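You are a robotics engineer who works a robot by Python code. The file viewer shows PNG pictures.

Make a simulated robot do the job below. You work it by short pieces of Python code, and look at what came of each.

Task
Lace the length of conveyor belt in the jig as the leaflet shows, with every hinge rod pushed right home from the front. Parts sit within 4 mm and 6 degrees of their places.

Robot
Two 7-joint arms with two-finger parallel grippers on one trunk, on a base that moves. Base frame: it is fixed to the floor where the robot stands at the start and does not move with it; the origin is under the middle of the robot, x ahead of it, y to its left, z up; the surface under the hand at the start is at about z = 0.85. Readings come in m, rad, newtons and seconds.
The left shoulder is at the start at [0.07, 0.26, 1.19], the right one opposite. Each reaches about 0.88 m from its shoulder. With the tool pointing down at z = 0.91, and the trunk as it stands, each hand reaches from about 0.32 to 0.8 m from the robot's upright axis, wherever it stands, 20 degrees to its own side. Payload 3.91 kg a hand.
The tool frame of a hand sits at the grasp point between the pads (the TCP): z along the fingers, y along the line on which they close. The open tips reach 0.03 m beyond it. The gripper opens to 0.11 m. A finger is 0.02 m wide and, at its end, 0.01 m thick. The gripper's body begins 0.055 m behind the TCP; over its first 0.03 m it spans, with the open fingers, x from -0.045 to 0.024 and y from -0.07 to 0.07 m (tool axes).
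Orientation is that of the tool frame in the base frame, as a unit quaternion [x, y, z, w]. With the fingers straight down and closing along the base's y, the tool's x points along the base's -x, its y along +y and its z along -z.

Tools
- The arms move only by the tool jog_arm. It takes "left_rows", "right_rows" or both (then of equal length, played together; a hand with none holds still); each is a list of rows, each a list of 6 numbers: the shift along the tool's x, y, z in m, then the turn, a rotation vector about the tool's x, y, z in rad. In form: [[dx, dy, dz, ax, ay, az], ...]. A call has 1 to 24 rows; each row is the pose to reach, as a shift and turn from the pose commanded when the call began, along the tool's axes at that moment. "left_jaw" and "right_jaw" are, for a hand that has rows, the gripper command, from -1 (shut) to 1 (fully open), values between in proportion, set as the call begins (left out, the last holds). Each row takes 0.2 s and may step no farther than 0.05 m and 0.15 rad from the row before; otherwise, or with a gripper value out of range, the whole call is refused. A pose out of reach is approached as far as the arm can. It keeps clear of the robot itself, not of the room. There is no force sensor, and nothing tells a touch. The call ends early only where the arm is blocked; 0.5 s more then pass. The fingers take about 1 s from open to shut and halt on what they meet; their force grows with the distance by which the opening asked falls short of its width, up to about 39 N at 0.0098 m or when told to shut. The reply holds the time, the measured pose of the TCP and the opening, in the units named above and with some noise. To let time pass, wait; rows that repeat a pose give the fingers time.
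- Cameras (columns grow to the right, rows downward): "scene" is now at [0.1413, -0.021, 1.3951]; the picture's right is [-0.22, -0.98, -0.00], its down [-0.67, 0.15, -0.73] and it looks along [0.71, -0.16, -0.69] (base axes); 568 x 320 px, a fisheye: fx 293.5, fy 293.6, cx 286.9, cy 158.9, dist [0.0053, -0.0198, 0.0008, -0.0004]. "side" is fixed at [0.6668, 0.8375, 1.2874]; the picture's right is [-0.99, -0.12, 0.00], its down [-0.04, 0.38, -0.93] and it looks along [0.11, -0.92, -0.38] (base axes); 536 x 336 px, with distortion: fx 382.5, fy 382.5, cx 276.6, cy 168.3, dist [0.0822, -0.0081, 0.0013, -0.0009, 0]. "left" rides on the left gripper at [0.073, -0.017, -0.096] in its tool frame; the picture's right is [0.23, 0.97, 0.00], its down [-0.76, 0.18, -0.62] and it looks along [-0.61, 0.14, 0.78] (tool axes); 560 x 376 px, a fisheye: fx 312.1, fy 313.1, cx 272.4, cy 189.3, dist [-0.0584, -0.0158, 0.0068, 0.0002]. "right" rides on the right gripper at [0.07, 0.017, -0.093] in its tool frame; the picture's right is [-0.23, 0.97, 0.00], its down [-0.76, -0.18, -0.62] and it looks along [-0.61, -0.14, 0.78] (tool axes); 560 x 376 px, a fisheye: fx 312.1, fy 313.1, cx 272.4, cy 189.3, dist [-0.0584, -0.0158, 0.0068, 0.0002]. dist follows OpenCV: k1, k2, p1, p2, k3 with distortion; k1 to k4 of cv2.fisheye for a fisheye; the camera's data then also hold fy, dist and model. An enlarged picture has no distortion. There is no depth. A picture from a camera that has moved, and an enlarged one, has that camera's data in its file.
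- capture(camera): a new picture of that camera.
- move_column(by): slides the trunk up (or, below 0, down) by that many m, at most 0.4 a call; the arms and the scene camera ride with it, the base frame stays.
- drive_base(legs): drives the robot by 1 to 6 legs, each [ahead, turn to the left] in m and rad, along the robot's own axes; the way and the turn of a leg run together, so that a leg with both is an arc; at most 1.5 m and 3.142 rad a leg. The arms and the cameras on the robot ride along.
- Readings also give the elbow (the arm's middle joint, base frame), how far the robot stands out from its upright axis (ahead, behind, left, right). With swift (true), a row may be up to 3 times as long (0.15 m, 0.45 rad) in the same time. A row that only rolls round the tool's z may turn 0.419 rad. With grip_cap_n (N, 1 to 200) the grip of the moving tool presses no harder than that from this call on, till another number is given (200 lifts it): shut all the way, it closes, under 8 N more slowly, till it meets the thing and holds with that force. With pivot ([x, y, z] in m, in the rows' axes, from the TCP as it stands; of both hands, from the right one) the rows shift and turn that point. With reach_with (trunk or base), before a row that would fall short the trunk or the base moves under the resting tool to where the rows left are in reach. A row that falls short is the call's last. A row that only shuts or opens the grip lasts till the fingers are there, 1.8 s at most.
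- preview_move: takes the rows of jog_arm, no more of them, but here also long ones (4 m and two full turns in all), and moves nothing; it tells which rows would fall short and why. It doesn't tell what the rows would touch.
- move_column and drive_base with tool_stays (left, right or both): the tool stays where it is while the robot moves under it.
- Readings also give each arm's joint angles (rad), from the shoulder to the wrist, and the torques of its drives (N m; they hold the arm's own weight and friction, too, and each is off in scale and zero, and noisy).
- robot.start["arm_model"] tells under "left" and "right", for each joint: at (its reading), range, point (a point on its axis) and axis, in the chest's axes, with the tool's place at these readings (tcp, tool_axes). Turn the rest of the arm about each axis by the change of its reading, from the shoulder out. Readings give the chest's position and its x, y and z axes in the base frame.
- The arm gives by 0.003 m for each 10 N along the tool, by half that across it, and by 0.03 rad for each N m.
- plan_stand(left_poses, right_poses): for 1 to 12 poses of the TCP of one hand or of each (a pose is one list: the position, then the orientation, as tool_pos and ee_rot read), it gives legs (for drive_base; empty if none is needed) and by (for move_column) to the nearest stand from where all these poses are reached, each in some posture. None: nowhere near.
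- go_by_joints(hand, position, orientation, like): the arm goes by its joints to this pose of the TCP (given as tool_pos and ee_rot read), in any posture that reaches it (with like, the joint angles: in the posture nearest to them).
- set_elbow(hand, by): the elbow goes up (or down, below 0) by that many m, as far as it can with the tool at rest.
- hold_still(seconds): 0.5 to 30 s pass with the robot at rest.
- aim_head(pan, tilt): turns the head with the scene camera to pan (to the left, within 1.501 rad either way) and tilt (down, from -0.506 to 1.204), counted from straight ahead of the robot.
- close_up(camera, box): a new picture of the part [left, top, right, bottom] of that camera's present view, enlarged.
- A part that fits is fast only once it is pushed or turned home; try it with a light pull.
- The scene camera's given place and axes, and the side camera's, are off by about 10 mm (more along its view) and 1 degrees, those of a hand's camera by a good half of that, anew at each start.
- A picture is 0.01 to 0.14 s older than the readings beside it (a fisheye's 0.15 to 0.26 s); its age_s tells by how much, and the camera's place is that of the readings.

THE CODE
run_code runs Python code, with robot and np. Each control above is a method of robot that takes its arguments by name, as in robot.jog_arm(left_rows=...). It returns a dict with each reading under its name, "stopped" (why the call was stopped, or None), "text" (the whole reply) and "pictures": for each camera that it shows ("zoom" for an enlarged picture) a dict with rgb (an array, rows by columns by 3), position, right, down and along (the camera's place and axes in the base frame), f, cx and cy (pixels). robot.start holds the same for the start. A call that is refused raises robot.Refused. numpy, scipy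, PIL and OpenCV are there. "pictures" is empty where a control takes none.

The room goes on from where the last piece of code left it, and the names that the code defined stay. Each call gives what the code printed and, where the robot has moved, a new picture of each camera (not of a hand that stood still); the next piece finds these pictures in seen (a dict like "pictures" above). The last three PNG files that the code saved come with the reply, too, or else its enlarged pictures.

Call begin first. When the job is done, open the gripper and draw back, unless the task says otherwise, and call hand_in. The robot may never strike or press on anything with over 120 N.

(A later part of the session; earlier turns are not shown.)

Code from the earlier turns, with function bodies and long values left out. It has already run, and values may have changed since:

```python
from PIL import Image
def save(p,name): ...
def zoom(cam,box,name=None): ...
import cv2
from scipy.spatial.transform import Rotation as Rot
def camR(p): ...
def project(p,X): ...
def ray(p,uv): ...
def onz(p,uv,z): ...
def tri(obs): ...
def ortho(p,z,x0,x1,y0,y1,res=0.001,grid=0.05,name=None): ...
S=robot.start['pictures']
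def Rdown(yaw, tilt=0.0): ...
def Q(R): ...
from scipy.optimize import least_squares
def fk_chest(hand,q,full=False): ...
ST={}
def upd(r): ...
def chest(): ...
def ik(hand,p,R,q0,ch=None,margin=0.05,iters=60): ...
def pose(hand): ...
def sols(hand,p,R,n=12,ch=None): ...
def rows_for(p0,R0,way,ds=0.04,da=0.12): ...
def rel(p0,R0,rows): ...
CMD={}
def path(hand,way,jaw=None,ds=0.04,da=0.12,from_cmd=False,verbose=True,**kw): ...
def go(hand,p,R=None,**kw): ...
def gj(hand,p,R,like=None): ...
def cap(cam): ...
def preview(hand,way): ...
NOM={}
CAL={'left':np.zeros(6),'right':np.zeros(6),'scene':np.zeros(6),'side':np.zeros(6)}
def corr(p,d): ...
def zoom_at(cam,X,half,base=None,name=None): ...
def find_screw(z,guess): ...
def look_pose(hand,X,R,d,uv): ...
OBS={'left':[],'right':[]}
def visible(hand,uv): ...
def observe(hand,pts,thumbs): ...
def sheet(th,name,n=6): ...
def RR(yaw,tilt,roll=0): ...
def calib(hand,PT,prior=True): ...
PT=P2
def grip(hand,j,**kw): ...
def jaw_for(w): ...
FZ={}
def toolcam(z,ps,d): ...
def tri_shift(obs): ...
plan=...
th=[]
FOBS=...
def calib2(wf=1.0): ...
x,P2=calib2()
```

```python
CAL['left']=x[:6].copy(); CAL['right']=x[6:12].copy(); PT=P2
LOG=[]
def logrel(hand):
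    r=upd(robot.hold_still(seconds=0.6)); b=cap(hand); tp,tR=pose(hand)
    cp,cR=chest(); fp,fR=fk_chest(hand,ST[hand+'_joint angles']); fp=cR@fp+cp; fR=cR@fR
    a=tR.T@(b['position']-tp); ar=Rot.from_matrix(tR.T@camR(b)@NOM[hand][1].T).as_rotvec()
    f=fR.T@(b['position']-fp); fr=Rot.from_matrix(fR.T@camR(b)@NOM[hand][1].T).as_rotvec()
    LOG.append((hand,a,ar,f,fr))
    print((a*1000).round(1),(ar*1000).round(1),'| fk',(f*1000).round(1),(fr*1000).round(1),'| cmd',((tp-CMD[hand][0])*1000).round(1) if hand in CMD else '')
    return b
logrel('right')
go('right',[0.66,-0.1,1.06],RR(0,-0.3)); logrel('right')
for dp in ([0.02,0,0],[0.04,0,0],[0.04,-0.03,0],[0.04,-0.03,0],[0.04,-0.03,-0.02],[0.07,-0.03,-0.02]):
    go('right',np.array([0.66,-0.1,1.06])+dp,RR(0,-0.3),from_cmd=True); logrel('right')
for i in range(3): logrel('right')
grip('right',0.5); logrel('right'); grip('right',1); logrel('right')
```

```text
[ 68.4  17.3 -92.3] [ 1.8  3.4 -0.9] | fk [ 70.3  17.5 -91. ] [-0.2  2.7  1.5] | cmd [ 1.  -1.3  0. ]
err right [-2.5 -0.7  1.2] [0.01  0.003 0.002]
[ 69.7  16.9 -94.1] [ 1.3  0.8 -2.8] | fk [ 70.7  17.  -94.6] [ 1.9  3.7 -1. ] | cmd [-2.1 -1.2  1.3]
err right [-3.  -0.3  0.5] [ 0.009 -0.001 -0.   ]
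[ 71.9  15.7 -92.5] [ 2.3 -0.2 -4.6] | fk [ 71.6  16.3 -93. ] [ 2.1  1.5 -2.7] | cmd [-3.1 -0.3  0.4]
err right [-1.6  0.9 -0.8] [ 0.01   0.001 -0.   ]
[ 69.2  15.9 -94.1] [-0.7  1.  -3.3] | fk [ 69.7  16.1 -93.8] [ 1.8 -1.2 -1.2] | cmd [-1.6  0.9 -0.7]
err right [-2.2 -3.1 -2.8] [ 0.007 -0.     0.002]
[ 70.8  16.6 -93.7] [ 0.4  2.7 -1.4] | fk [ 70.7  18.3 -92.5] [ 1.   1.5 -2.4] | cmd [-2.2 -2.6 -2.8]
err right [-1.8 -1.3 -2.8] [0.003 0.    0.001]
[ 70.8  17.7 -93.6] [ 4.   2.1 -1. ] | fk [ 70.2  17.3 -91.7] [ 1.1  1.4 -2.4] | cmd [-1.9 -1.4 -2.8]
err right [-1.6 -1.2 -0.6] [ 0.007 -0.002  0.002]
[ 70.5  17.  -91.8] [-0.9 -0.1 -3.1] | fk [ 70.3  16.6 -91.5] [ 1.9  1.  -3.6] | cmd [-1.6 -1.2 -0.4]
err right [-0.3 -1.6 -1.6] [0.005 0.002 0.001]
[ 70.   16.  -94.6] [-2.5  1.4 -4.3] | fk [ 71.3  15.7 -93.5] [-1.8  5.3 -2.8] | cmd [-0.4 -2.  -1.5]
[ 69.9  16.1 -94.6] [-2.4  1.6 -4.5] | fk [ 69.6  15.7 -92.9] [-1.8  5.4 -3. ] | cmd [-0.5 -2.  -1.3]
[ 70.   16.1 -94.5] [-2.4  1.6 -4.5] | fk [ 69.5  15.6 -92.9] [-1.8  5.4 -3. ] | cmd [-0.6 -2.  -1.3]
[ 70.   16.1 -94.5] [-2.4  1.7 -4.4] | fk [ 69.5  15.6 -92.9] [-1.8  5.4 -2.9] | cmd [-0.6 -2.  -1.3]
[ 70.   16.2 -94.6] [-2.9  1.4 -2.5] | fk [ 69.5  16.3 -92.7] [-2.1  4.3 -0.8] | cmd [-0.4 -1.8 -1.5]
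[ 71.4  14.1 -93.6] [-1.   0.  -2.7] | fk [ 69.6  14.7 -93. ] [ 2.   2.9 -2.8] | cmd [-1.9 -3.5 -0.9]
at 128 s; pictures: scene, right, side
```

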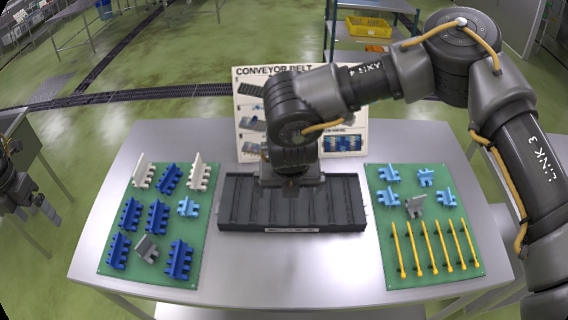

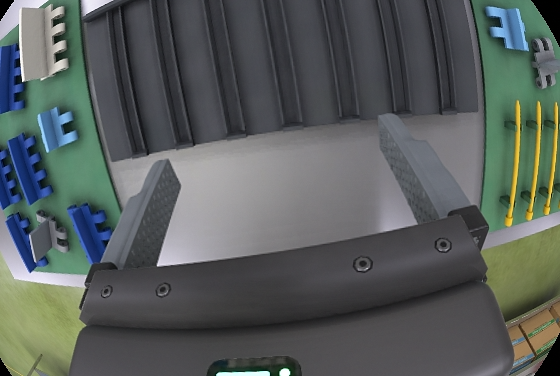

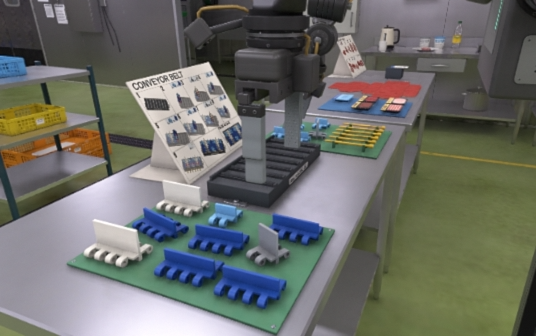

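```python
def nominal(hand):
    s=-1 if hand=='left' else 1
    pos={'left':[0.073,-0.017,-0.096],'right':[0.07,0.017,-0.093]}[hand]
    al=np.array([-0.608,-s*0.1415,0.781]); al/=np.linalg.norm(al)
    rt=np.cross([0,0,1.],al); rt/=np.linalg.norm(rt)
    if rt[1]<0: rt=-rt
    dn=np.cross(al,rt)
    return np.array(pos),np.array([rt,dn,al]).T
for h_ in NOM: print(nominal(h_)[1].round(4)); NOM[h_]=nominal(h_)
def tool_from_cam(hand,b):
    U,_,Vt=np.linalg.svd(camR(b)); R=U@Vt@NOM[hand][1].T
    return b['position']-R@NOM[hand][0],R
R=RR(0,-0.3); p0=look_pose('right',PT['E'],R,0.26,(280,70)); print(p0)
path('right',[([0.73,-0.3,1.06],R),(p0,R)])
out=[]
for dp in ([0,0,0],[0.002,0,0],[0.004,0,0],[0.004,0.002,0],[0.004,0.004,0],[0,0,0],[0.02,0,0],[0,0,0],[0,0.02,0],[0,0,0],[0,0,0.02],[0,0,0]):
    go('right',p0+dp,R,from_cmd=True,verbose=False); upd(robot.hold_still(seconds=0.6)); b=cap('right')
    z=zoom_at('right',PT['E'],30,b); f=find_screw(z,project(corr(z,CAL['right']),PT['E']))
    Xc=onz(corr(z,CAL['right']),f[1],PT['E'][2])
    # screw position if the camera were where the command says
    zc=dict(z); zc['position']=CMD['right'][0]+R@NOM['right'][0]; zc['right'],zc['down'],zc['along']=(R@NOM['right'][1]).T
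    Xm=onz(corr(zc,CAL['right']),f[1],PT['E'][2])
    tp,tR=tool_from_cam('right',b)
    print('read-cmd',((pose('right')[0]-CMD['right'][0])*1e3).round(1),'cam-cmd',((tp-CMD['right'][0])*1e3).round(1),(Rot.from_matrix(tR@R.T).as_rotvec()*1e3).round(1),'screw by cam',((Xc-PT['E'])*1e3).round(1)[:2],'by cmd',((Xm-PT['E'])*1e3).round(1)[:2])
```

```text
[[ 0.2267 -0.7608 -0.6081]
 [ 0.974   0.1771  0.1415]
 [-0.     -0.6244  0.7811]]
[[-0.2267 -0.7608 -0.6081]
 [ 0.974  -0.1771 -0.1415]
 [-0.     -0.6244  0.7811]]
[ 0.84052651 -0.42241559  1.00379182]
err right [-1.   3.6  0.7] [-0.     0.005  0.   ]
read-cmd [0.9 4.9 1.1] cam-cmd [2.9 5.3 1.8] [-1.4  0.9 -0.7] screw by cam [ 0.4 -0.4] by cmd [-2.4 -5.5]
read-cmd [ 1.   5.3 -0.2] cam-cmd [0.4 6.  0.6] [-1.7 -0.8  1. ] screw by cam [-1.8 -0.3] by cmd [-2.3 -6.1]
read-cmd [1.2 5.7 0.5] cam-cmd [0.8 5.8 0.4] [-1.7  0.9  1.1] screw by cam [-1.7  0.1] by cmd [-2.4 -5.5]
read-cmd [ 1.4  5.4 -1.8] cam-cmd [2.7 6.4 0.7] [-3.3  0.3  1.9] screw by cam [0.6 1. ] by cmd [-2.1 -5. ]
read-cmd [ 2.5  5.2 -0.7] cam-cmd [ 2.9  6.6 -0.2] [-2.2  1.5  0.5] screw by cam [-0.4  1.4] by cmd [-3.1 -4.9]
read-cmd [2.1 3.9 0.5] cam-cmd [1.8 3.5 2.2] [-2.5  0.6 -0.4] screw by cam [-1.4 -1. ] by cmd [-3.1 -4.2]
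read-cmd [-1.1  4.8  0.8] cam-cmd [-0.1  5.8  1.6] [-2.8  1.7  1.8] screw by cam [-2.4  1.2] by cmd [-1.9 -4.2]
read-cmd [1.3 4.4 1. ] cam-cmd [1.4 4.8 1.6] [-1.6  1.1 -0.8] screw by cam [-1.   0.4] by cmd [-2.2 -4.2]
read-cmd [1.3 2.8 0.3] cam-cmd [2.2 3.7 1.4] [1.1 1.5 0.8] screw by cam [-1.4  0.4] by cmd [-3.5 -3.5]
read-cmd [1.8 3.  1.4] cam-cmd [2.6 4.2 0.4] [-1.4 -0.1  0.6] screw by cam [-0.5  0.6] by cmd [-3.1 -3.4]
read-cmd [2.  4.1 0.6] cam-cmd [2.4 3.7 2.6] [-3.2  0.9  0.9] screw by cam [-1.  -0.1] by cmd [-3.2 -3.4]
read-cmd [-0.1  3.7  0.3] cam-cmd [1.3 2.2 0.5] [-3.2  0.7  1.2] screw by cam [-1.  -1.3] by cmd [-2.2 -3.1]
at 146 s; pictures: scene, right, side, 263_zoom.png, 267_zoom.png, 271_zoom.png
```

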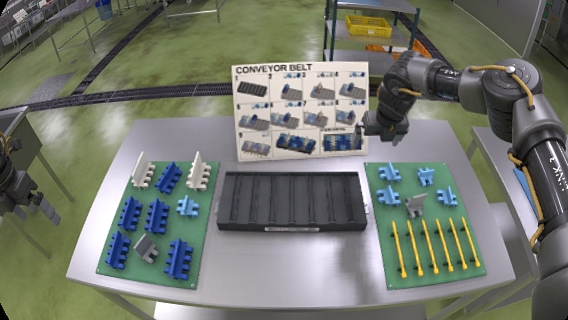

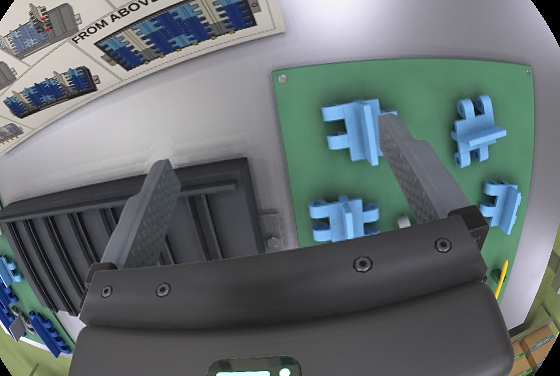

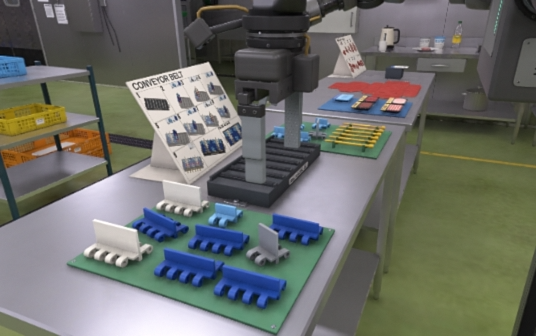

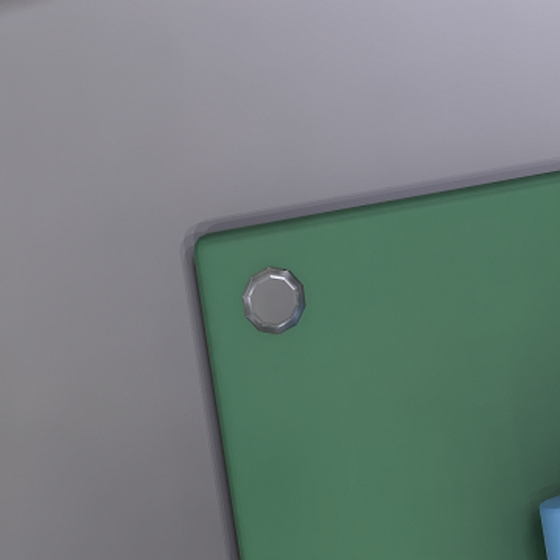

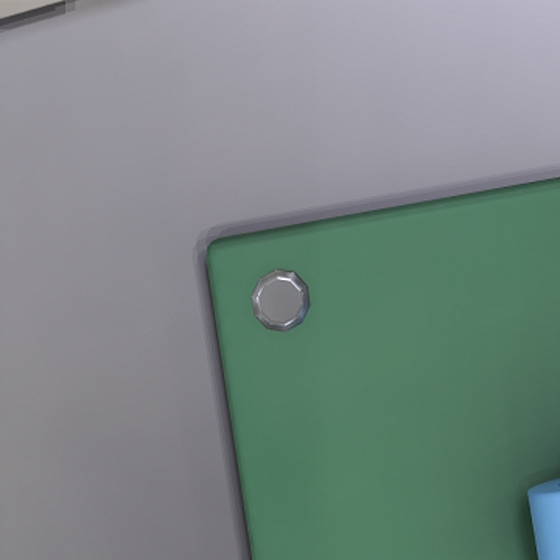

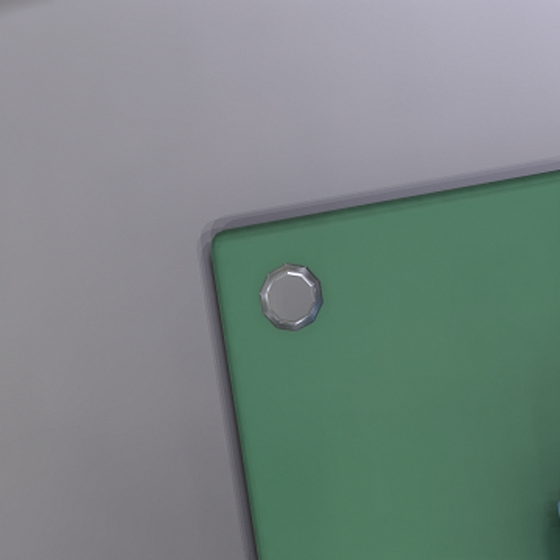

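```python
def cam_tool(hand):
    # calibrated camera in tool frame
    d=CAL[hand]; p,R=NOM[hand]
    return p+R@d[:3],R@Rot.from_rotvec(d[3:]).as_matrix()
zoom('right',[90,0,270,90],'a.png')
zoom('right',[445,85,525,175],'b.png')
zoom('right',[170,140,300,260],'c.png')
```

```text
at 146 s; pictures: a.png, b.png, c.png
```

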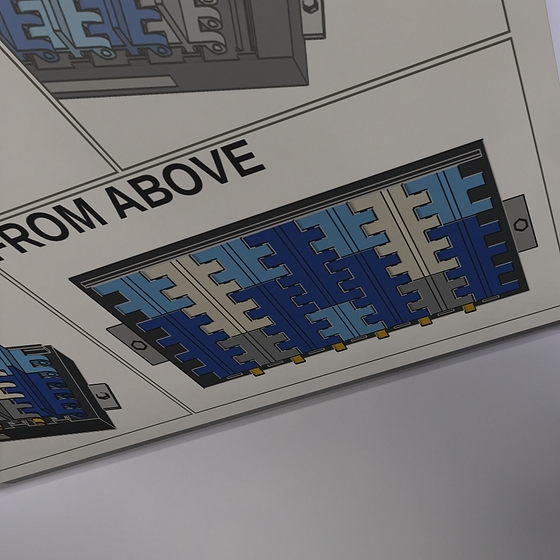

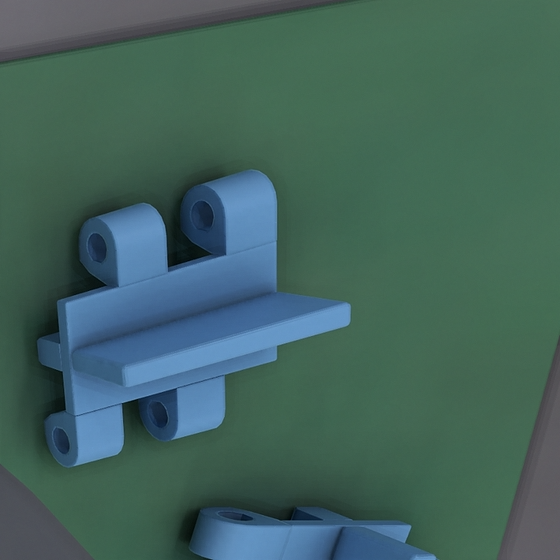

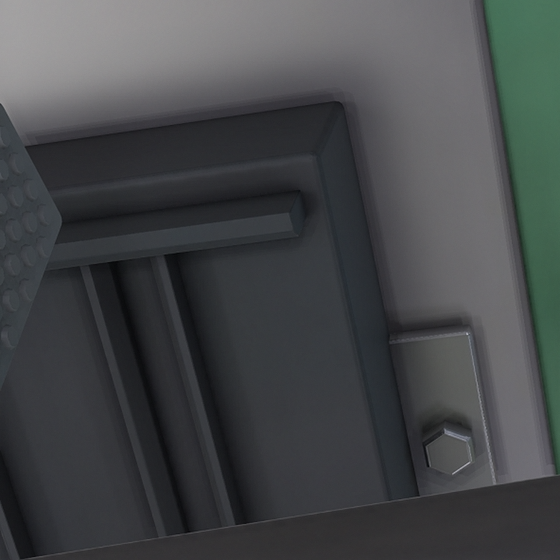

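```python
for a,b in (((232,17),(126,83)),((355,16),(209,61)),((354,102),(250,139)),((237,104),(188,186))):
    print(tri([(S['scene'],a),(S['side'],b)]))
def bake(hand,z): return corr(z,CAL[hand])
def zm(hand,X,half,name=None,base=None): return bake(hand,zoom_at(hand,X,half,base,name))
R=RR(0,-0.45)
go('right',[0.76,-0.36,1.05],R)
JV=[]
for i,X in enumerate(([0.765,-0.27,0.89],[0.795,-0.15,0.89],[0.825,-0.03,0.89])):
    p=look_pose('right',X,R,0.25,(280,110)); print(p.round(3),ik('right',p,R,ST['right_joint angles'])[1])
    go('right',p,R); upd(robot.hold_still(seconds=0.5))
    z=zoom('right',[165,0,395,230],'abc'[i]+'.png'); JV.append(bake('right',z))
```

```text
(array([ 1.13884157, -0.0578981 ,  1.1234086 ]), [array([ 0. , -0.2]), array([0.1, 0.3])])
(array([ 1.05086362, -0.46469775,  1.12994365]), [array([ 0. , -0.4]), array([0.1, 0.5])])
(array([ 0.91095008, -0.43131836,  0.86931599]), [array([ 0.2, -1.1]), array([0.5, 1. ])])
(array([ 1.00264967, -0.04216116,  0.85939402]), [array([ 0.2, -1.6]), array([1.1, 1.9])])
err right [3.4 2.9 3. ] [-0.002 -0.003 -0.003]
[ 0.735 -0.262  1.025] 1.6363514871155489e-06
err right [-0.4 -1.4 -2.6] [ 0.     0.003 -0.001]
[ 0.765 -0.142  1.025] 3.2906953972098497e-06
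err right [ 0.2 -2.4  1.2] [ 0.002  0.002 -0.001]
[ 0.795 -0.022  1.025] 8.496762212434773e-06
err right [-2.4  0.9 -0.9] [-0.004  0.004  0.   ]
at 153 s; pictures: scene, right, side, a.png, b.png, c.png
```

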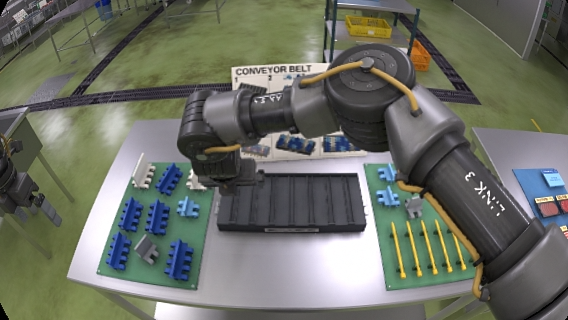

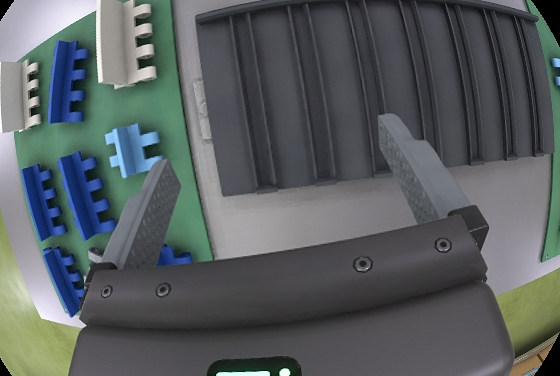

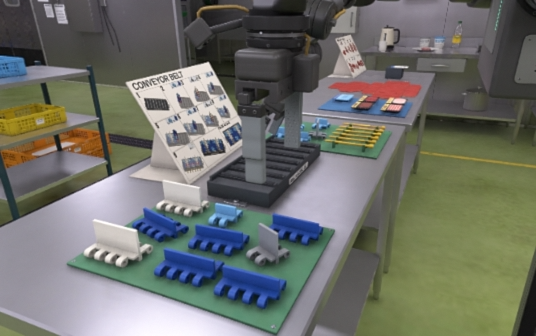

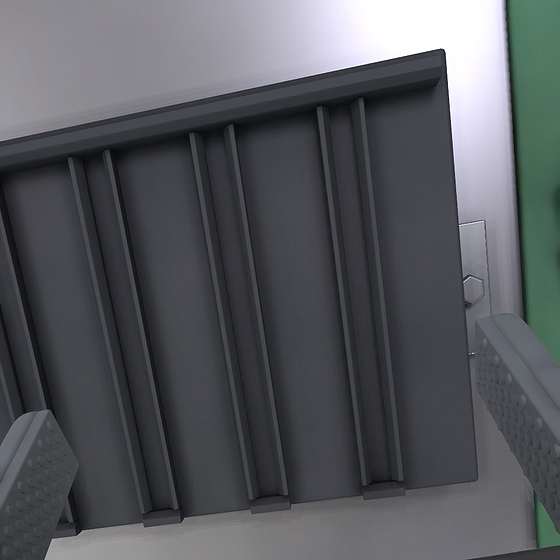

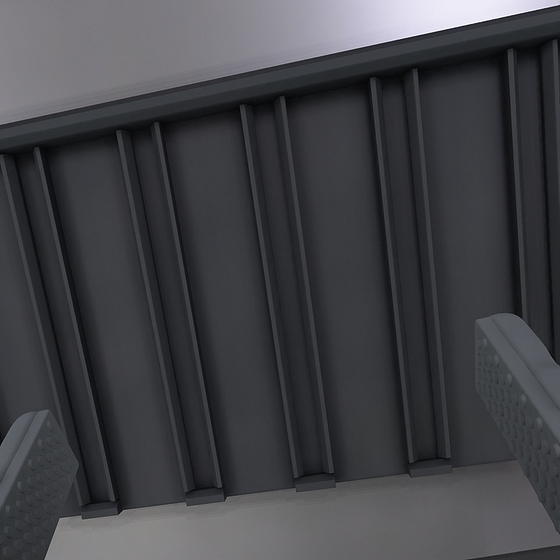

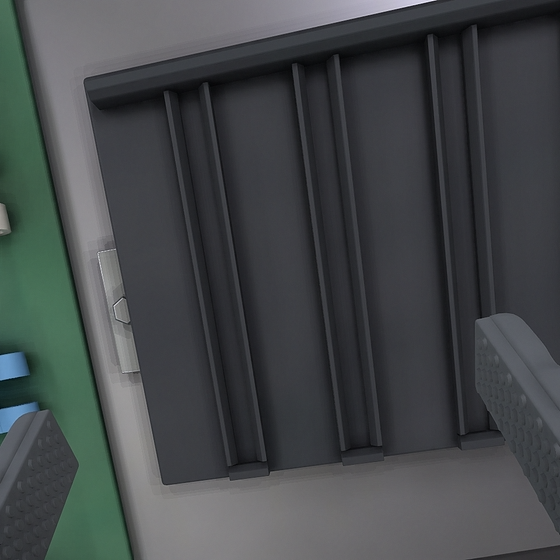

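```python
for o in ([(0,(69,157)),(1,(370,78))],[(0,(109,150)),(1,(417,68))],[(0,(144,527)),(1,(411,478))],[(0,(182,522)),(1,(453,472))],[(1,(116,130)),(2,(428,35))],[(1,(158,122)),(2,(477,25))],[(1,(82,519)),(2,(343,464))],[(1,(119,514)),(2,(384,459))]):
    X,e=tri([(JV[i],np.array(uv)) for i,uv in o]); print(X.round(4),e)
def enh(im,g=0.6,lo=None,hi=None):
    im=im.astype(float); lo=np.percentile(im,0.5) if lo is None else lo; hi=np.percentile(im,90) if hi is None else hi
    return (np.clip((im-lo)/(hi-lo),0,1)**g*255).astype('uint8')
z=zoom('right',[235,150,345,215]); Image.fromarray(enh(z['rgb'],0.9,15,130)).save('a.png')
z=zoom('right',[440,110,540,190]); Image.fromarray(enh(z['rgb'],0.9,15,130)).save('b.png')
z=zoom('scene',[212,170,282,240]); Image.fromarray(enh(z['rgb'],0.9,15,130)).save('c.png')
```

```text
[ 0.8609 -0.2276  0.8969] [array([0.3, 0.8]), array([-0.1, -0.9])]
[ 0.8551 -0.2438  0.8986] [array([0.1, 0.2]), array([-0. , -0.2])]
[ 0.7109 -0.1804  0.8968] [array([0.1, 0.3]), array([-0.1, -0.3])]
[ 0.7057 -0.1975  0.8965] [array([0. , 0.1]), array([-0. , -0.1])]
[ 0.8938 -0.1309  0.8903] [array([-0.2, -0.5]), array([0.1, 0.6])]
[ 0.8881 -0.1478  0.8909] [array([-0.2, -0.7]), array([0. , 0.8])]
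[ 0.7557 -0.0334  0.8886] [array([-0.2, -1.1]), array([0.3, 1.2])]
[ 0.7501 -0.0507  0.8878] [array([-0.2, -0.8]), array([0.2, 0.9])]
at 153 s; pictures: a.png, b.png, c.png
```

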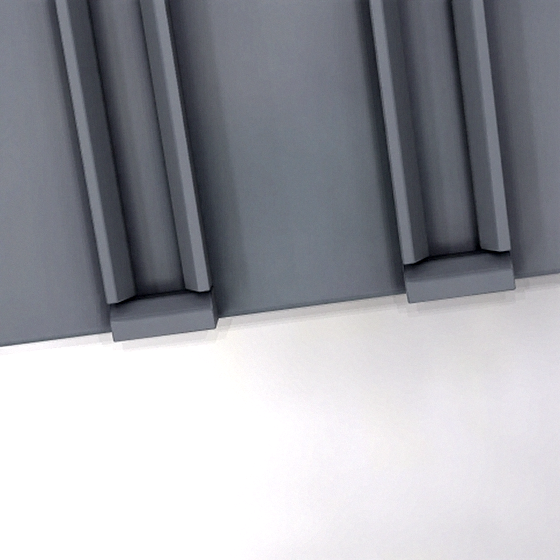

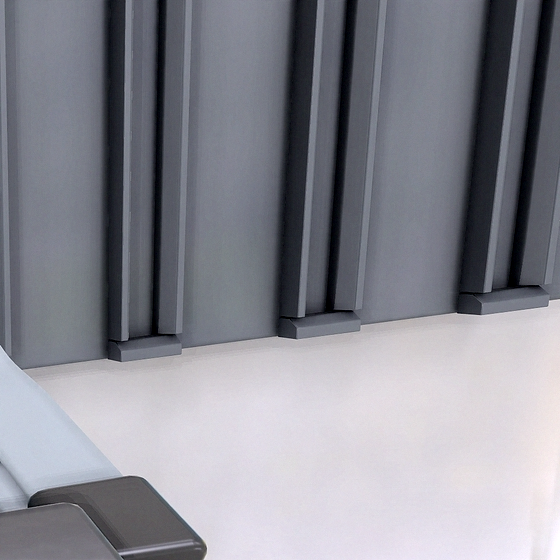

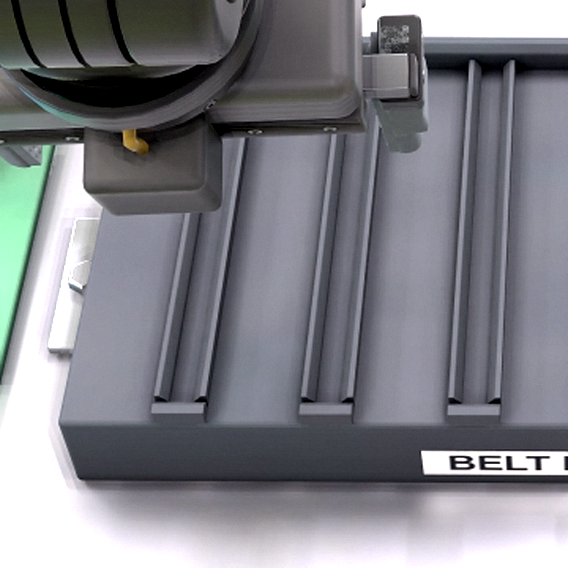

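```python
X=np.array([0.705,0.152,0.868]); MV=[]; th=[]
go('right',[0.72,0.05,1.05],RR(0,-0.3))
for yaw,tilt,roll,d,uv in ((0,-0.45,0,0.24,(280,90)),(0,0.1,0,0.26,(280,150)),(1.2,0.1,0,0.25,(280,150)),(-1.2,0.0,0,0.25,(280,130)),(0,0,0,0.3,(90,70))):
    R=RR(yaw,tilt,roll); p=look_pose('right',X,R,d,uv); e=ik('right',p,R,ST['right_joint angles'])[1]; print(p.round(3),e)
    if e>0.005 or p[2]<0.965: continue
    go('right',p,R); upd(robot.hold_still(seconds=0.5))
    z=zm('right',X,0.068/d*312); MV.append(z); th.append(z['rgb'])
sheet(th[:2],'a.png',2); sheet(th[2:],'b.png',2)
```

```text
err right [-1.2 -1.5 -0.6] [ 0.006 -0.006  0.002]
[0.661 0.167 0.992] 0.10305871985322658
[0.777 0.126 0.99 ] 0.11920222351055354
[0.751 0.205 0.982] 0.15985854573830663
[0.707 0.107 0.996] 0.05729051141336419
[0.615 0.013 1.018] 5.135221918377907e-06
err right [3.9 0.5 1.9] [-0.006  0.003 -0.007]
Traceback (most recent call last):
  File "code27", line 9, in <module>
    sheet(th[:2],'a.png',2); sheet(th[2:],'b.png',2)
                             ~~~~~^^^^^^^^^^^^^^^^^^
  File "code12", line 39, in sheet
    Image.fromarray(np.vstack([np.hstack(th[i:i+n]) for i in range(0,len(th),n)])).save(name)
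                    ~~~~~~~~~^^^^^^^^^^^^^^^^^^^^^^^^^^^^^^^^^^^^^^^^^^^^^^^^^^^^
ValueError: need at least one array to concatenate
at 155 s; pictures: scene, right, side, a.png
```

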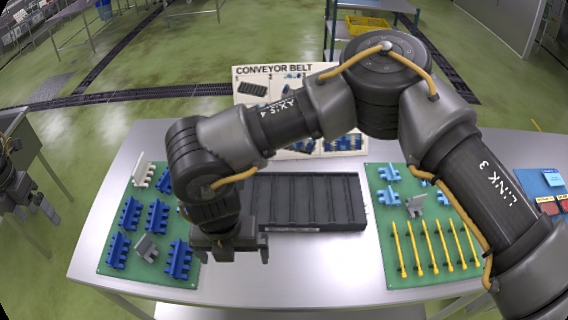

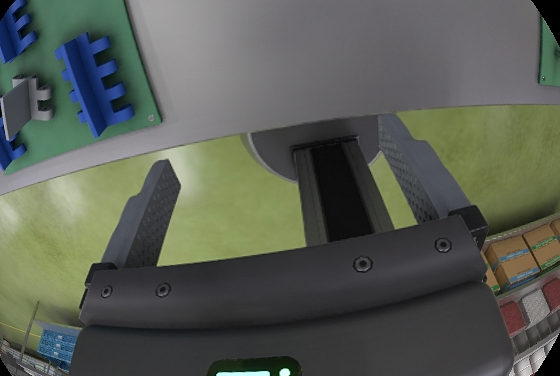

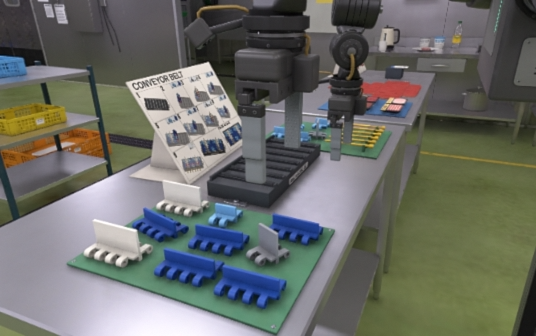

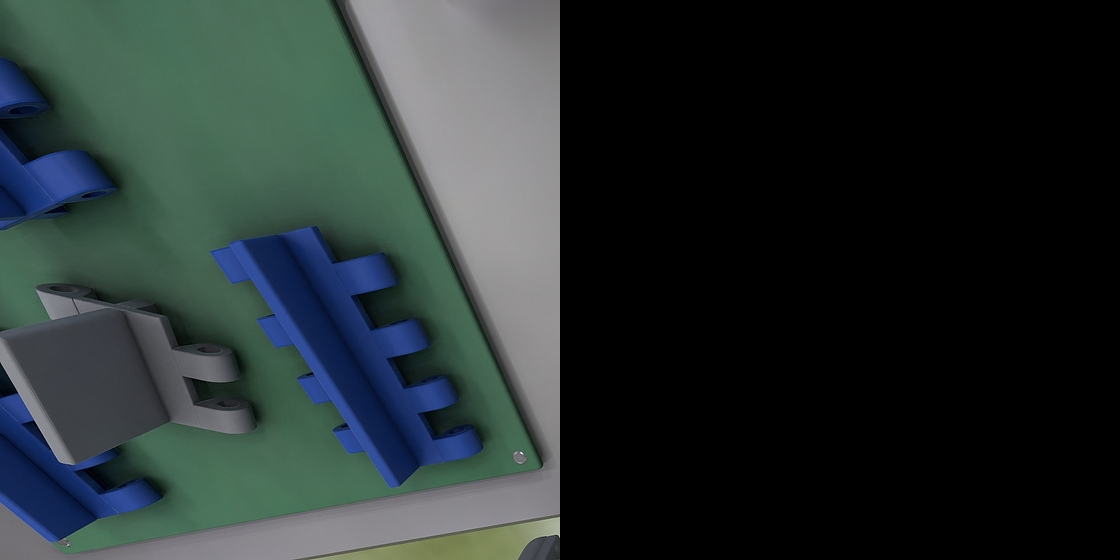

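```python
def sheet(th,name,n=6):
    th=list(th)
    if not th: return
    while len(th)%n: th.append(np.zeros_like(th[0]))
    Image.fromarray(np.vstack([np.hstack(th[i:i+n]) for i in range(0,len(th),n)])).save(name)
MVD=MV
X=np.array([0.737,-0.43,0.868]); MV=[]; th=[]
path('right',[([0.64,-0.1,1.06],RR(0,0)),([0.68,-0.4,1.06],RR(0,-0.3))])
for yaw,tilt,roll,d,uv in ((0,-0.45,0,0.23,(280,90)),(0,0.15,0,0.26,(280,160)),(1.3,0.1,0,0.25,(280,150)),(-1.3,0.1,0,0.25,(280,150)),(0,-0.6,0,0.27,(280,20)),(0.6,0.25,0,0.28,(280,170))):
    R=RR(yaw,tilt,roll); p=look_pose('right',X,R,d,uv); e=ik('right',p,R,ST['right_joint angles'])[1]; print(p.round(3),e)
    if e>0.005 or p[2]<0.965: continue
    go('right',p,R); upd(robot.hold_still(seconds=0.5))
    z=zm('right',X,0.05/d*312); MV.append(z); th.append(z['rgb'])
sheet(th[:2],'a.png',2); sheet(th[2:4],'b.png',2); sheet(th[4:],'c.png',2)
```

```text
err right [ 1.7  3.5 -0.3] [0.004 0.    0.007]
[ 0.694 -0.415  0.982] 1.3617040323030312e-06
[ 0.82  -0.461  0.98 ] 0.06141346493523352
[ 0.778 -0.373  0.982] 2.6575996477703962e-06
[ 0.732 -0.5    0.982] 8.004072633257095e-06
err right [ 1.1 -2.9  0.7] [0.003 0.    0.   ]
[ 0.616 -0.383  0.992] 6.054096593099827e-05
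err right [ 2.1  1.6 -0.4] [-0.     0.002  0.   ]
[ 0.853 -0.401  0.978] 0.10325944181363665
at 173 s; pictures: scene, right, side, a.png, b.png
```

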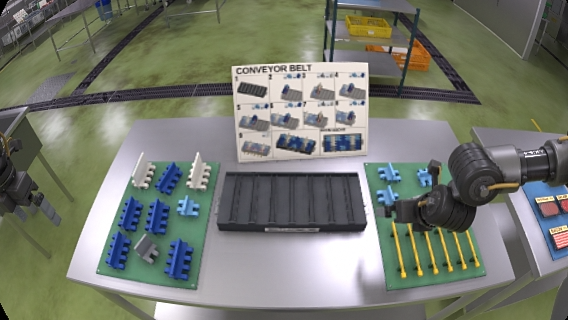

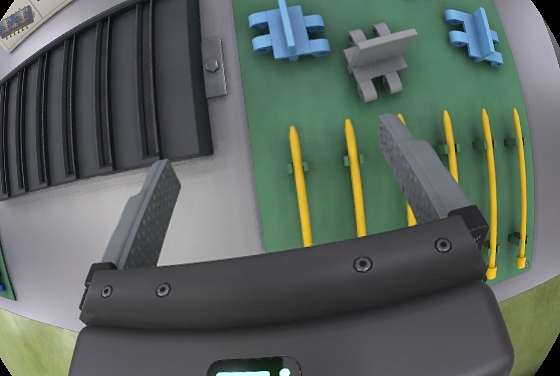

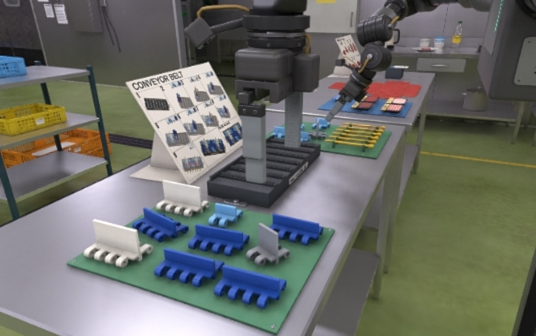

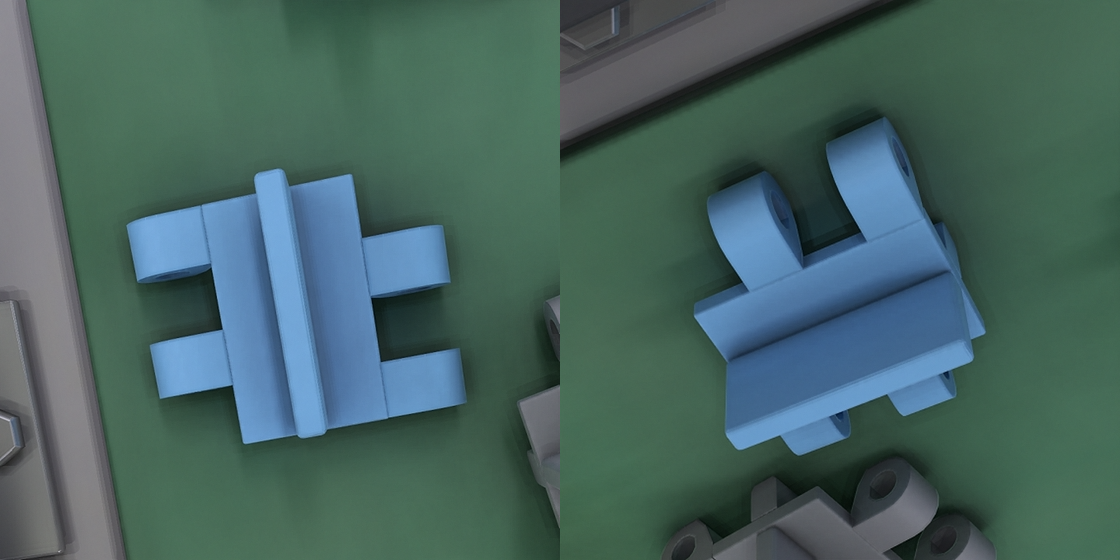

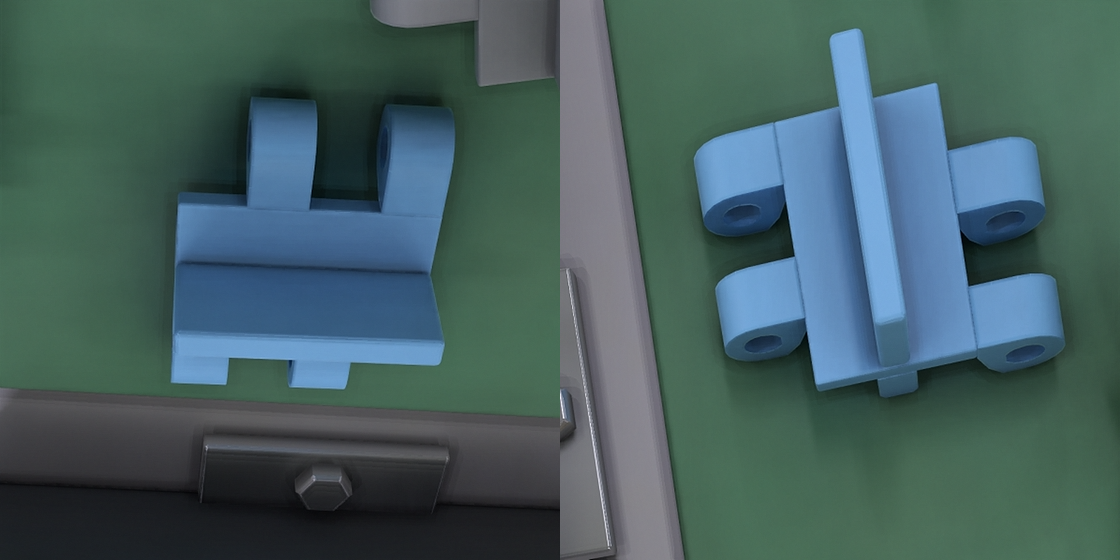

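```python
pts={'FL':[(0,(201,206)),(1,(367,219)),(3,(215,123))],'FR':[(0,(352,174)),(1,(425,334)),(2,(178,204)),(3,(377,83))],'NL':[(0,(244,443)),(1,(135,314)),(3,(257,384))],'NR':[(0,(388,417)),(2,(441,218)),(3,(416,351))],
'finF':[(0,(270,171)),(1,(408,350)),(2,(176,347)),(3,(286,32))],'finN':[(0,(313,435)),(1,(171,441)),(2,(443,352)),(3,(330,319))]}
T={}
for k,o in pts.items():
    T[k],e=tri([(MV[i],np.array(uv)) for i,uv in o]); print(k,T[k].round(4),e)
print('len',np.linalg.norm(T['FL']-T['NL']),np.linalg.norm(T['FR']-T['NR']),'wid',np.linalg.norm(T['FL']-T['FR']),np.linalg.norm(T['NL']-T['NR']))
c=(T['FL']+T['FR']+T['NL']+T['NR'])/4; ax=T['FL']+T['FR']-T['NL']-T['NR']; yaw0=np.arctan2(ax[1],ax[0]); print(c,yaw0)
Rm=Rot.from_euler('z',yaw0).as_matrix()
def onplane(p,uv,P0,n):
    d=ray(p,np.array(uv,float)); return p['position']+d*(((P0-p['position'])@n)/(d@n))[...,None]
for nm,uv in (('k1',(127,222)),('k1b',(138,282)),('k2',(150,345)),('k2b',(161,398)),('k3',(443,224)),('k3b',(451,284)),('k4',(459,347)),('k4b',(467,402))):
    print(nm,((onz(MV[0],np.array(uv),c[2]-0.008)-c)@Rm*1000).round(1))
for nm,uv in (('fa',(255,175)),('fb',(284,170)),('fc',(299,436)),('fd',(327,431))):
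    print(nm,((onz(MV[0],np.array(uv),T['finF'][2])-c)@Rm*1000).round(1))
# end face in view 3
NR=onz(MV[3],np.array((416,351)),c[2]); NL=onz(MV[3],np.array((257,384)),c[2]); m=(NR+NL)/2
for nm,uv in (('hole c',(465,354)),('hole l',(446,358)),('hole r',(485,350)),('hole top',(463,344)),('hole bot',(467,363)),('kn bot',(455,373)),('kn out',(505,342)),('key bl',(322,397)),('key br',(358,389)),('plate bot',(258,391))):
    print(nm,((onplane(MV[3],uv,m,Rm[:,0])-m)@Rm*1000).round(1))
```

```text
FL [ 0.7615 -0.4269  0.8712] [array([ 9.2, -0.4]), array([-1.7, -0.8]), array([-9. , -1.5])]
FR [ 0.7523 -0.4568  0.8716] [array([8.4, 4. ]), array([-1.8,  2. ]), array([-7.4, -0.5]), array([-9.2,  1.5])]
NL [ 0.714  -0.4134  0.8702] [array([8.1, 0.4]), array([-0.5, -0.6]), array([-8.4, -0.9])]
NR [ 0.7046 -0.4431  0.8719] [array([8.3, 5.5]), array([-5.5,  0. ]), array([-7.6, -0.8])]
finF [ 0.7562 -0.4415  0.8934] [array([8.2, 4.6]), array([-2.9,  3.4]), array([-8.1, -2. ]), array([-10.5,   0.6])]
finN [ 0.709  -0.4282  0.8925] [array([9. , 3.3]), array([-2.4,  2.2]), array([-8.8,  0.1]), array([-7.8,  2.5])]
len 0.049392284195160355 0.04964568526404507 wid 0.03124020540148466 0.031193100402222687
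[ 0.73306727 -0.43504266  0.87123995] -0.2787849360835797
k1 [26.5 34.7 -8. ]
k1b [13.9 34.7 -8. ]
k2 [ 0.4 34.7 -8. ]
k2b [-11.2  34.5  -8. ]
k3 [ 13.6 -31.6  -8. ]
k3b [  1.2 -31.6  -8. ]
k4 [-12.  -31.5  -8. ]
k4b [-23.8 -31.6  -8. ]
fa [24.9  4.4 22.2]
fb [24.8 -1.  22.2]
fc [-23.8   4.3  22.2]
fd [-23.7  -1.3  22.2]
hole c [  0.  -25.3  -7.1]
hole l [ -0.  -21.5  -7. ]
hole r [  0.  -29.2  -7.2]
hole top [ -0.  -24.6  -1.8]
hole bot [  0.  -25.9 -12. ]
kn bot [ -0.  -23.8 -16.1]
kn out [  0.  -32.9  -5.3]
key bl [  0.    3.4 -13.8]
key br [  0.   -4.  -13.6]
plate bot [ 0.  15.6 -3.3]
at 173 s; pictures: none, as the robot has not moved
```

```python
from scipy.ndimage import map_coordinates, gaussian_filter, gaussian_filter1d
class Model:
    def __init__(s): s.E=[]; s.N1=[]; s.N2=[]; s.kind=[]; s.solids=[]; s.tag=[]
    def prism(s,poly,x0,x1,smooth=None,M=None,tag='',edges=True):
        poly=np.array(poly,float); n=len(poly)
        area=np.sum(poly[:,0]*np.roll(poly[:,1],-1)-np.roll(poly[:,0],-1)*poly[:,1]); sg=np.sign(area)
        M=np.eye(3) if M is None else np.array(M,float)
        d=np.roll(poly,-1,0)-poly; nn=sg*np.c_[d[:,1],-d[:,0]]; nn/=np.linalg.norm(nn,axis=1)[:,None]+1e-12
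        N=np.c_[np.zeros(n),nn]@M.T; ex=M[:,0]
        A=np.c_[np.full(n,x0),poly]@M.T; B=np.c_[np.full(n,x1),poly]@M.T
        s.solids.append((np.vstack([N,-ex,ex]),np.r_[(N*A).sum(1),-x0,x1]))
        if not edges: return
        for i in range(n):
            j=(i+1)%n
            s.add(A[i],B[i],N[i-1],N[i],1 if (smooth is not None and smooth[i]) else 0,tag)
            s.add(A[i],A[j],N[i],-ex,0,tag); s.add(B[i],B[j],N[i],ex,0,tag)
    def add(s,a,b,n1,n2,kind,tag=''):
        s.E.append((a,b)); s.N1.append(n1); s.N2.append(n2); s.kind.append(kind); s.tag.append(tag)
    def done(s):
        s.E=np.array(s.E); s.N1=np.array(s.N1); s.N2=np.array(s.N2); s.kind=np.array(s.kind); s.tag=np.array(s.tag); return s
def box(y0,y1,z0,z1): return [(y0,z0),(y1,z0),(y1,z1),(y0,z1)]
MP=dict(slot=0.0125,gap=0.0005,kw=0.0115,pw=0.0155,pt=0.0033,P=0.05,kr=0.008,hr=0.004,ft=0.003,fh=0.022,fl=0.0005,keyw=0.0037,keyd=0.015,FH=0.045)
def module(n,tall,m):
    # origin: centre, at the height of the hinge axes. x along the fin
    M=Model(); L=n*2*m['slot']/2-m['gap']/2; kr=m['kr']; zt=kr
    M.prism(box(-m['pw'],m['pw'],zt-m['pt'],zt),-L,L,tag='plate')
    M.prism(box(-m['ft'],m['ft'],zt,zt+(m['FH'] if tall else m['fh'])),-L+m['fl'],L-m['fl'],tag='fin')
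    M.prism(box(-m['keyw'],m['keyw'],zt-m['keyd'],zt-m['pt']),-L,L,tag='key')
    for i in range(2*n):
        xc=(n-0.5-i)*m['slot']; s=1 if i%2==0 else -1; yc=s*m['P']/2
        an=np.radians(np.linspace(90,-130,12))
        poly=[(s*m['pw'],zt)]+[(yc+s*kr*np.cos(a),kr*np.sin(a)) for a in an]+[(s*m['pw'],zt-m['pt']-0.002)]
        M.prism(poly,xc-m['kw']/2,xc+m['kw']/2,smooth=[1]+[1]*12+[1],tag='kn')
        an=np.linspace(0,2*np.pi,13)
        for sx in(-1,1):
            c=np.c_[np.full(13,xc+sx*m['kw']/2),yc+m['hr']*np.cos(an),m['hr']*np.sin(an)]
            for k in range(12): M.add(c[k],c[k+1],np.array([sx,0,0.]),np.array([sx,0,0.]),0,'hole')
    return M.done()
def occluded(P,C,solids,shr=0.00025):
    D=C-P; occ=np.zeros(len(P),bool)
    for N,d in solids:
        a=P@N.T-(d-shr); b=D@N.T
        with np.errstate(divide='ignore',invalid='ignore'): t=-a/b
        t0=np.where(b<0,t,-1e9).max(1); t1=np.where(b>0,t,1e9).min(1)
        occ|=(np.maximum(t0,0)<np.minimum(t1,1))
    return occ
def tf_solids(solids,p,R): return [(N@R.T,d+(N@R.T)@p) for N,d in solids]
def samples(M,p,R,cam,step=0.002,occ=(),skip=()):
    C=R.T@(cam['position']-p); mid=M.E.mean(1); v=C-mid; v/=np.linalg.norm(v,axis=1)[:,None]
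    f1=(M.N1*v).sum(1); f2=(M.N2*v).sum(1)
    ok=np.where(M.kind==0,(f1>0.02)|(f2>0.02),f1*f2<0)&~np.isin(M.tag,list(skip))
    idx=[];ts=[]
    for i in np.nonzero(ok)[0]:
        k=max(1,int(round(np.linalg.norm(M.E[i,1]-M.E[i,0])/step))); idx+=[i]*k; ts+=list((np.arange(k)+0.5)/k)
    idx=np.array(idx);ts=np.array(ts); P=M.E[idx,0]+(M.E[idx,1]-M.E[idx,0])*ts[:,None]
    uv=project(cam,P@R.T+p); hh,ww=cam['rgb'].shape[:2]
    k=(uv[:,0]>3)&(uv[:,0]<ww-4)&(uv[:,1]>3)&(uv[:,1]<hh-4); idx,ts,P=idx[k],ts[k],P[k]
    k=~occluded(P,C,M.solids)
    if len(occ): k&=~occluded(P@R.T+p,cam['position'],occ,-0.0008)
    return idx[k],ts[k]
def sp(M,idx,ts): return M.E[idx,0]+(M.E[idx,1]-M.E[idx,0])*ts[:,None]
def prep(cam):
    if '_g' not in cam: cam['_g']=gaussian_filter(np.log(cam['rgb'].astype('float32')+25),(0.9,0.9,0))
    return cam['_g']
def search(M,idx,ts,p,R,cam,r,thr=0.008):
    P=sp(M,idx,ts)@R.T+p; T=(M.E[idx,1]-M.E[idx,0])@R.T; T/=np.linalg.norm(T,axis=1)[:,None]
    uv=project(cam,P); t=project(cam,P+T*0.0005)-uv; t/=np.linalg.norm(t,axis=1)[:,None]+1e-9; n=np.c_[-t[:,1],t[:,0]]
    g=prep(cam); s=np.arange(-r-1,r+1.01,0.5); prof=0
    for o in(-2.5,0,2.5):
        q=uv[:,None,:]+n[:,None,:]*s[None,:,None]+t[:,None,:]*o
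        prof=prof+np.stack([map_coordinates(g[...,c],[q[...,1],q[...,0]],order=1,mode='nearest') for c in range(3)],-1)/3
    gr=np.linalg.norm(prof[:,2:]-prof[:,:-2],axis=-1); s=s[1:-1]
    pk=np.zeros_like(gr,bool); pk[:,1:-1]=(gr[:,1:-1]>=gr[:,2:])&(gr[:,1:-1]>gr[:,:-2])
    sc=np.where(pk,np.sqrt(gr)*np.exp(-0.5*(s/(r*0.8))**2),0); j=sc.argmax(1); a=np.arange(len(j)); j=np.clip(j,1,len(s)-2)
    g0,g1,g2=gr[a,j-1],gr[a,j],gr[a,j+1]; off=s[j]+0.5*np.clip(0.5*(g0-g2)/(g0-2*g1+g2-1e-9),-1,1)
    w=np.clip((g1-thr)/0.04,0,1)*(sc.max(1)>0)
    return uv+n*off[:,None],n,w
def draw(cam,items,name=None,gain=None):
    im=cam['rgb'].copy() if gain is None else enh(cam['rgb'],0.8,5,gain)
    im=np.ascontiguousarray(im)
    for it in items:
        M,p,R=it[:3]; col=it[3] if len(it)>3 else (255,0,0); occ=it[4] if len(it)>4 else ()
        idx,ts=samples(M,p,R,cam,0.0012,occ)
        for u,v in project(cam,sp(M,idx,ts)@R.T+p): cv2.circle(im,(int(u*16),int(v*16)),10,col,-1,cv2.LINE_AA,4)
    if name: Image.fromarray(im).save(name)
    return im
def Rz(a): return Rot.from_euler('z',a).as_matrix()
def nudge(cam,d):
    q=dict(cam); q['position']=cam['position']+d[:3]; R=Rot.from_rotvec(d[3:]).as_matrix()
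    for k in('right','down','along'): q[k]=R@cam[k]
    return q
def fit_shape(build,par,free,p,yaw,cams,rs=(14,8,5,3,3),sd=0.002,skip=(),step=0.002,csd=(0.0009,0.002),occs=None,zsd=0.01):
    for c in cams: prep(c)
    x=np.r_[p,yaw,[par[k] for k in free],np.zeros(6*len(cams))]; x0=x.copy(); nf=len(free)
    ps=np.r_[0.01,0.01,zsd,0.1,np.full(nf,sd),np.tile([csd[0]]*3+[csd[1]]*3,len(cams))]
    cache={}
    def mod(x):
        key=tuple(x[4:4+nf])
        if key not in cache: cache[key]=build({**par,**dict(zip(free,x[4:4+nf]))})
        return cache[key]
    for r in rs:
        M=mod(x); D=[]
        for i,c in enumerate(cams):
            cc=nudge(c,x[4+nf+6*i:10+nf+6*i]); idx,ts=samples(M,x[:3],Rz(x[3]),cc,step,occs[i] if occs else (),skip)
            D.append((idx,ts)+search(M,idx,ts,x[:3],Rz(x[3]),cc,r))
        def res(x):
            M=mod(x); out=[]
            for i,c in enumerate(cams):
                idx,ts,uv,n,w=D[i]; e=((project(nudge(c,x[4+nf+6*i:10+nf+6*i]),sp(M,idx,ts)@Rz(x[3]).T+x[:3])-uv)*n).sum(1)
                out.append(e)
            return np.concatenate(out)
        W=np.concatenate([d[4] for d in D]); e=res(x); J=np.array([(res(x+np.eye(len(x))[k]*1e-5)-e)/1e-5 for k in range(len(x))]).T
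        dx=np.zeros(len(x))
        for it in range(8):
            ee=e+J@dx; w=W/(1+(ee/(r*0.3))**2)/2.0**2
            Hh=J.T@(J*w[:,None])+np.diag(1/ps**2); dx=-np.linalg.solve(Hh,J.T@(w*e)+(x-x0)/ps**2)
        x=x+dx
    ee=res(x); print('n',len(ee),'med',np.median(np.abs(ee[W>0.3])).round(2))
    sdv=np.sqrt(np.diag(np.linalg.inv(Hh)))
    print('pose',x[:4].round(4),{k:(round(x[4+i]*1e3,2),round(sdv[4+i]*1e3,2)) for i,k in enumerate(free)})
    return x[:3],x[3],{**par,**dict(zip(free,x[4:4+nf]))},[nudge(c,x[4+nf+6*i:10+nf+6*i]) for i,c in enumerate(cams)]
pm,ym,MP2,cs=fit_shape(lambda m:module(2,False,m),MP,[],c-[0,0,0.008],yaw0,MV,rs=(16,10,6))
pm,ym,MP2,cs=fit_shape(lambda m:module(2,False,m),MP,['slot','gap','kw','pw','pt','P','kr','hr','ft','fh','fl','keyw','keyd'],pm,ym,cs,rs=(8,6,4,3,3))
M=module(2,False,MP2); th=[draw(c_,[(M,pm,Rz(ym))]) for c_ in cs]
sheet(th[:2],'a.png',2); sheet(th[2:],'b.png',2)
```

```text
n 1458 med 0.69
pose [ 0.7325 -0.4348  0.8643 -0.278 ] {}
n 1427 med 0.34
pose [ 0.7324 -0.4347  0.8649 -0.2768] {'slot': (np.float64(12.52), np.float64(0.05)), 'gap': (np.float64(0.72), np.float64(0.1)), 'kw': (np.float64(11.57), np.float64(0.06)), 'pw': (np.float64(15.6), np.float64(0.07)), 'pt': (np.float64(4.14), np.float64(0.14)), 'P': (np.float64(49.88), np.float64(0.23)), 'kr': (np.float64(7.87), np.float64(0.07)), 'hr': (np.float64(3.96), np.float64(0.09)), 'ft': (np.float64(2.95), np.float64(0.03)), 'fh': (np.float64(21.14), np.float64(0.13)), 'fl': (np.float64(0.23), np.float64(0.07)), 'keyw': (np.float64(3.9), np.float64(0.12)), 'keyd': (np.float64(14.74), np.float64(0.52))}
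at 173 s; pictures: a.png, b.png
```

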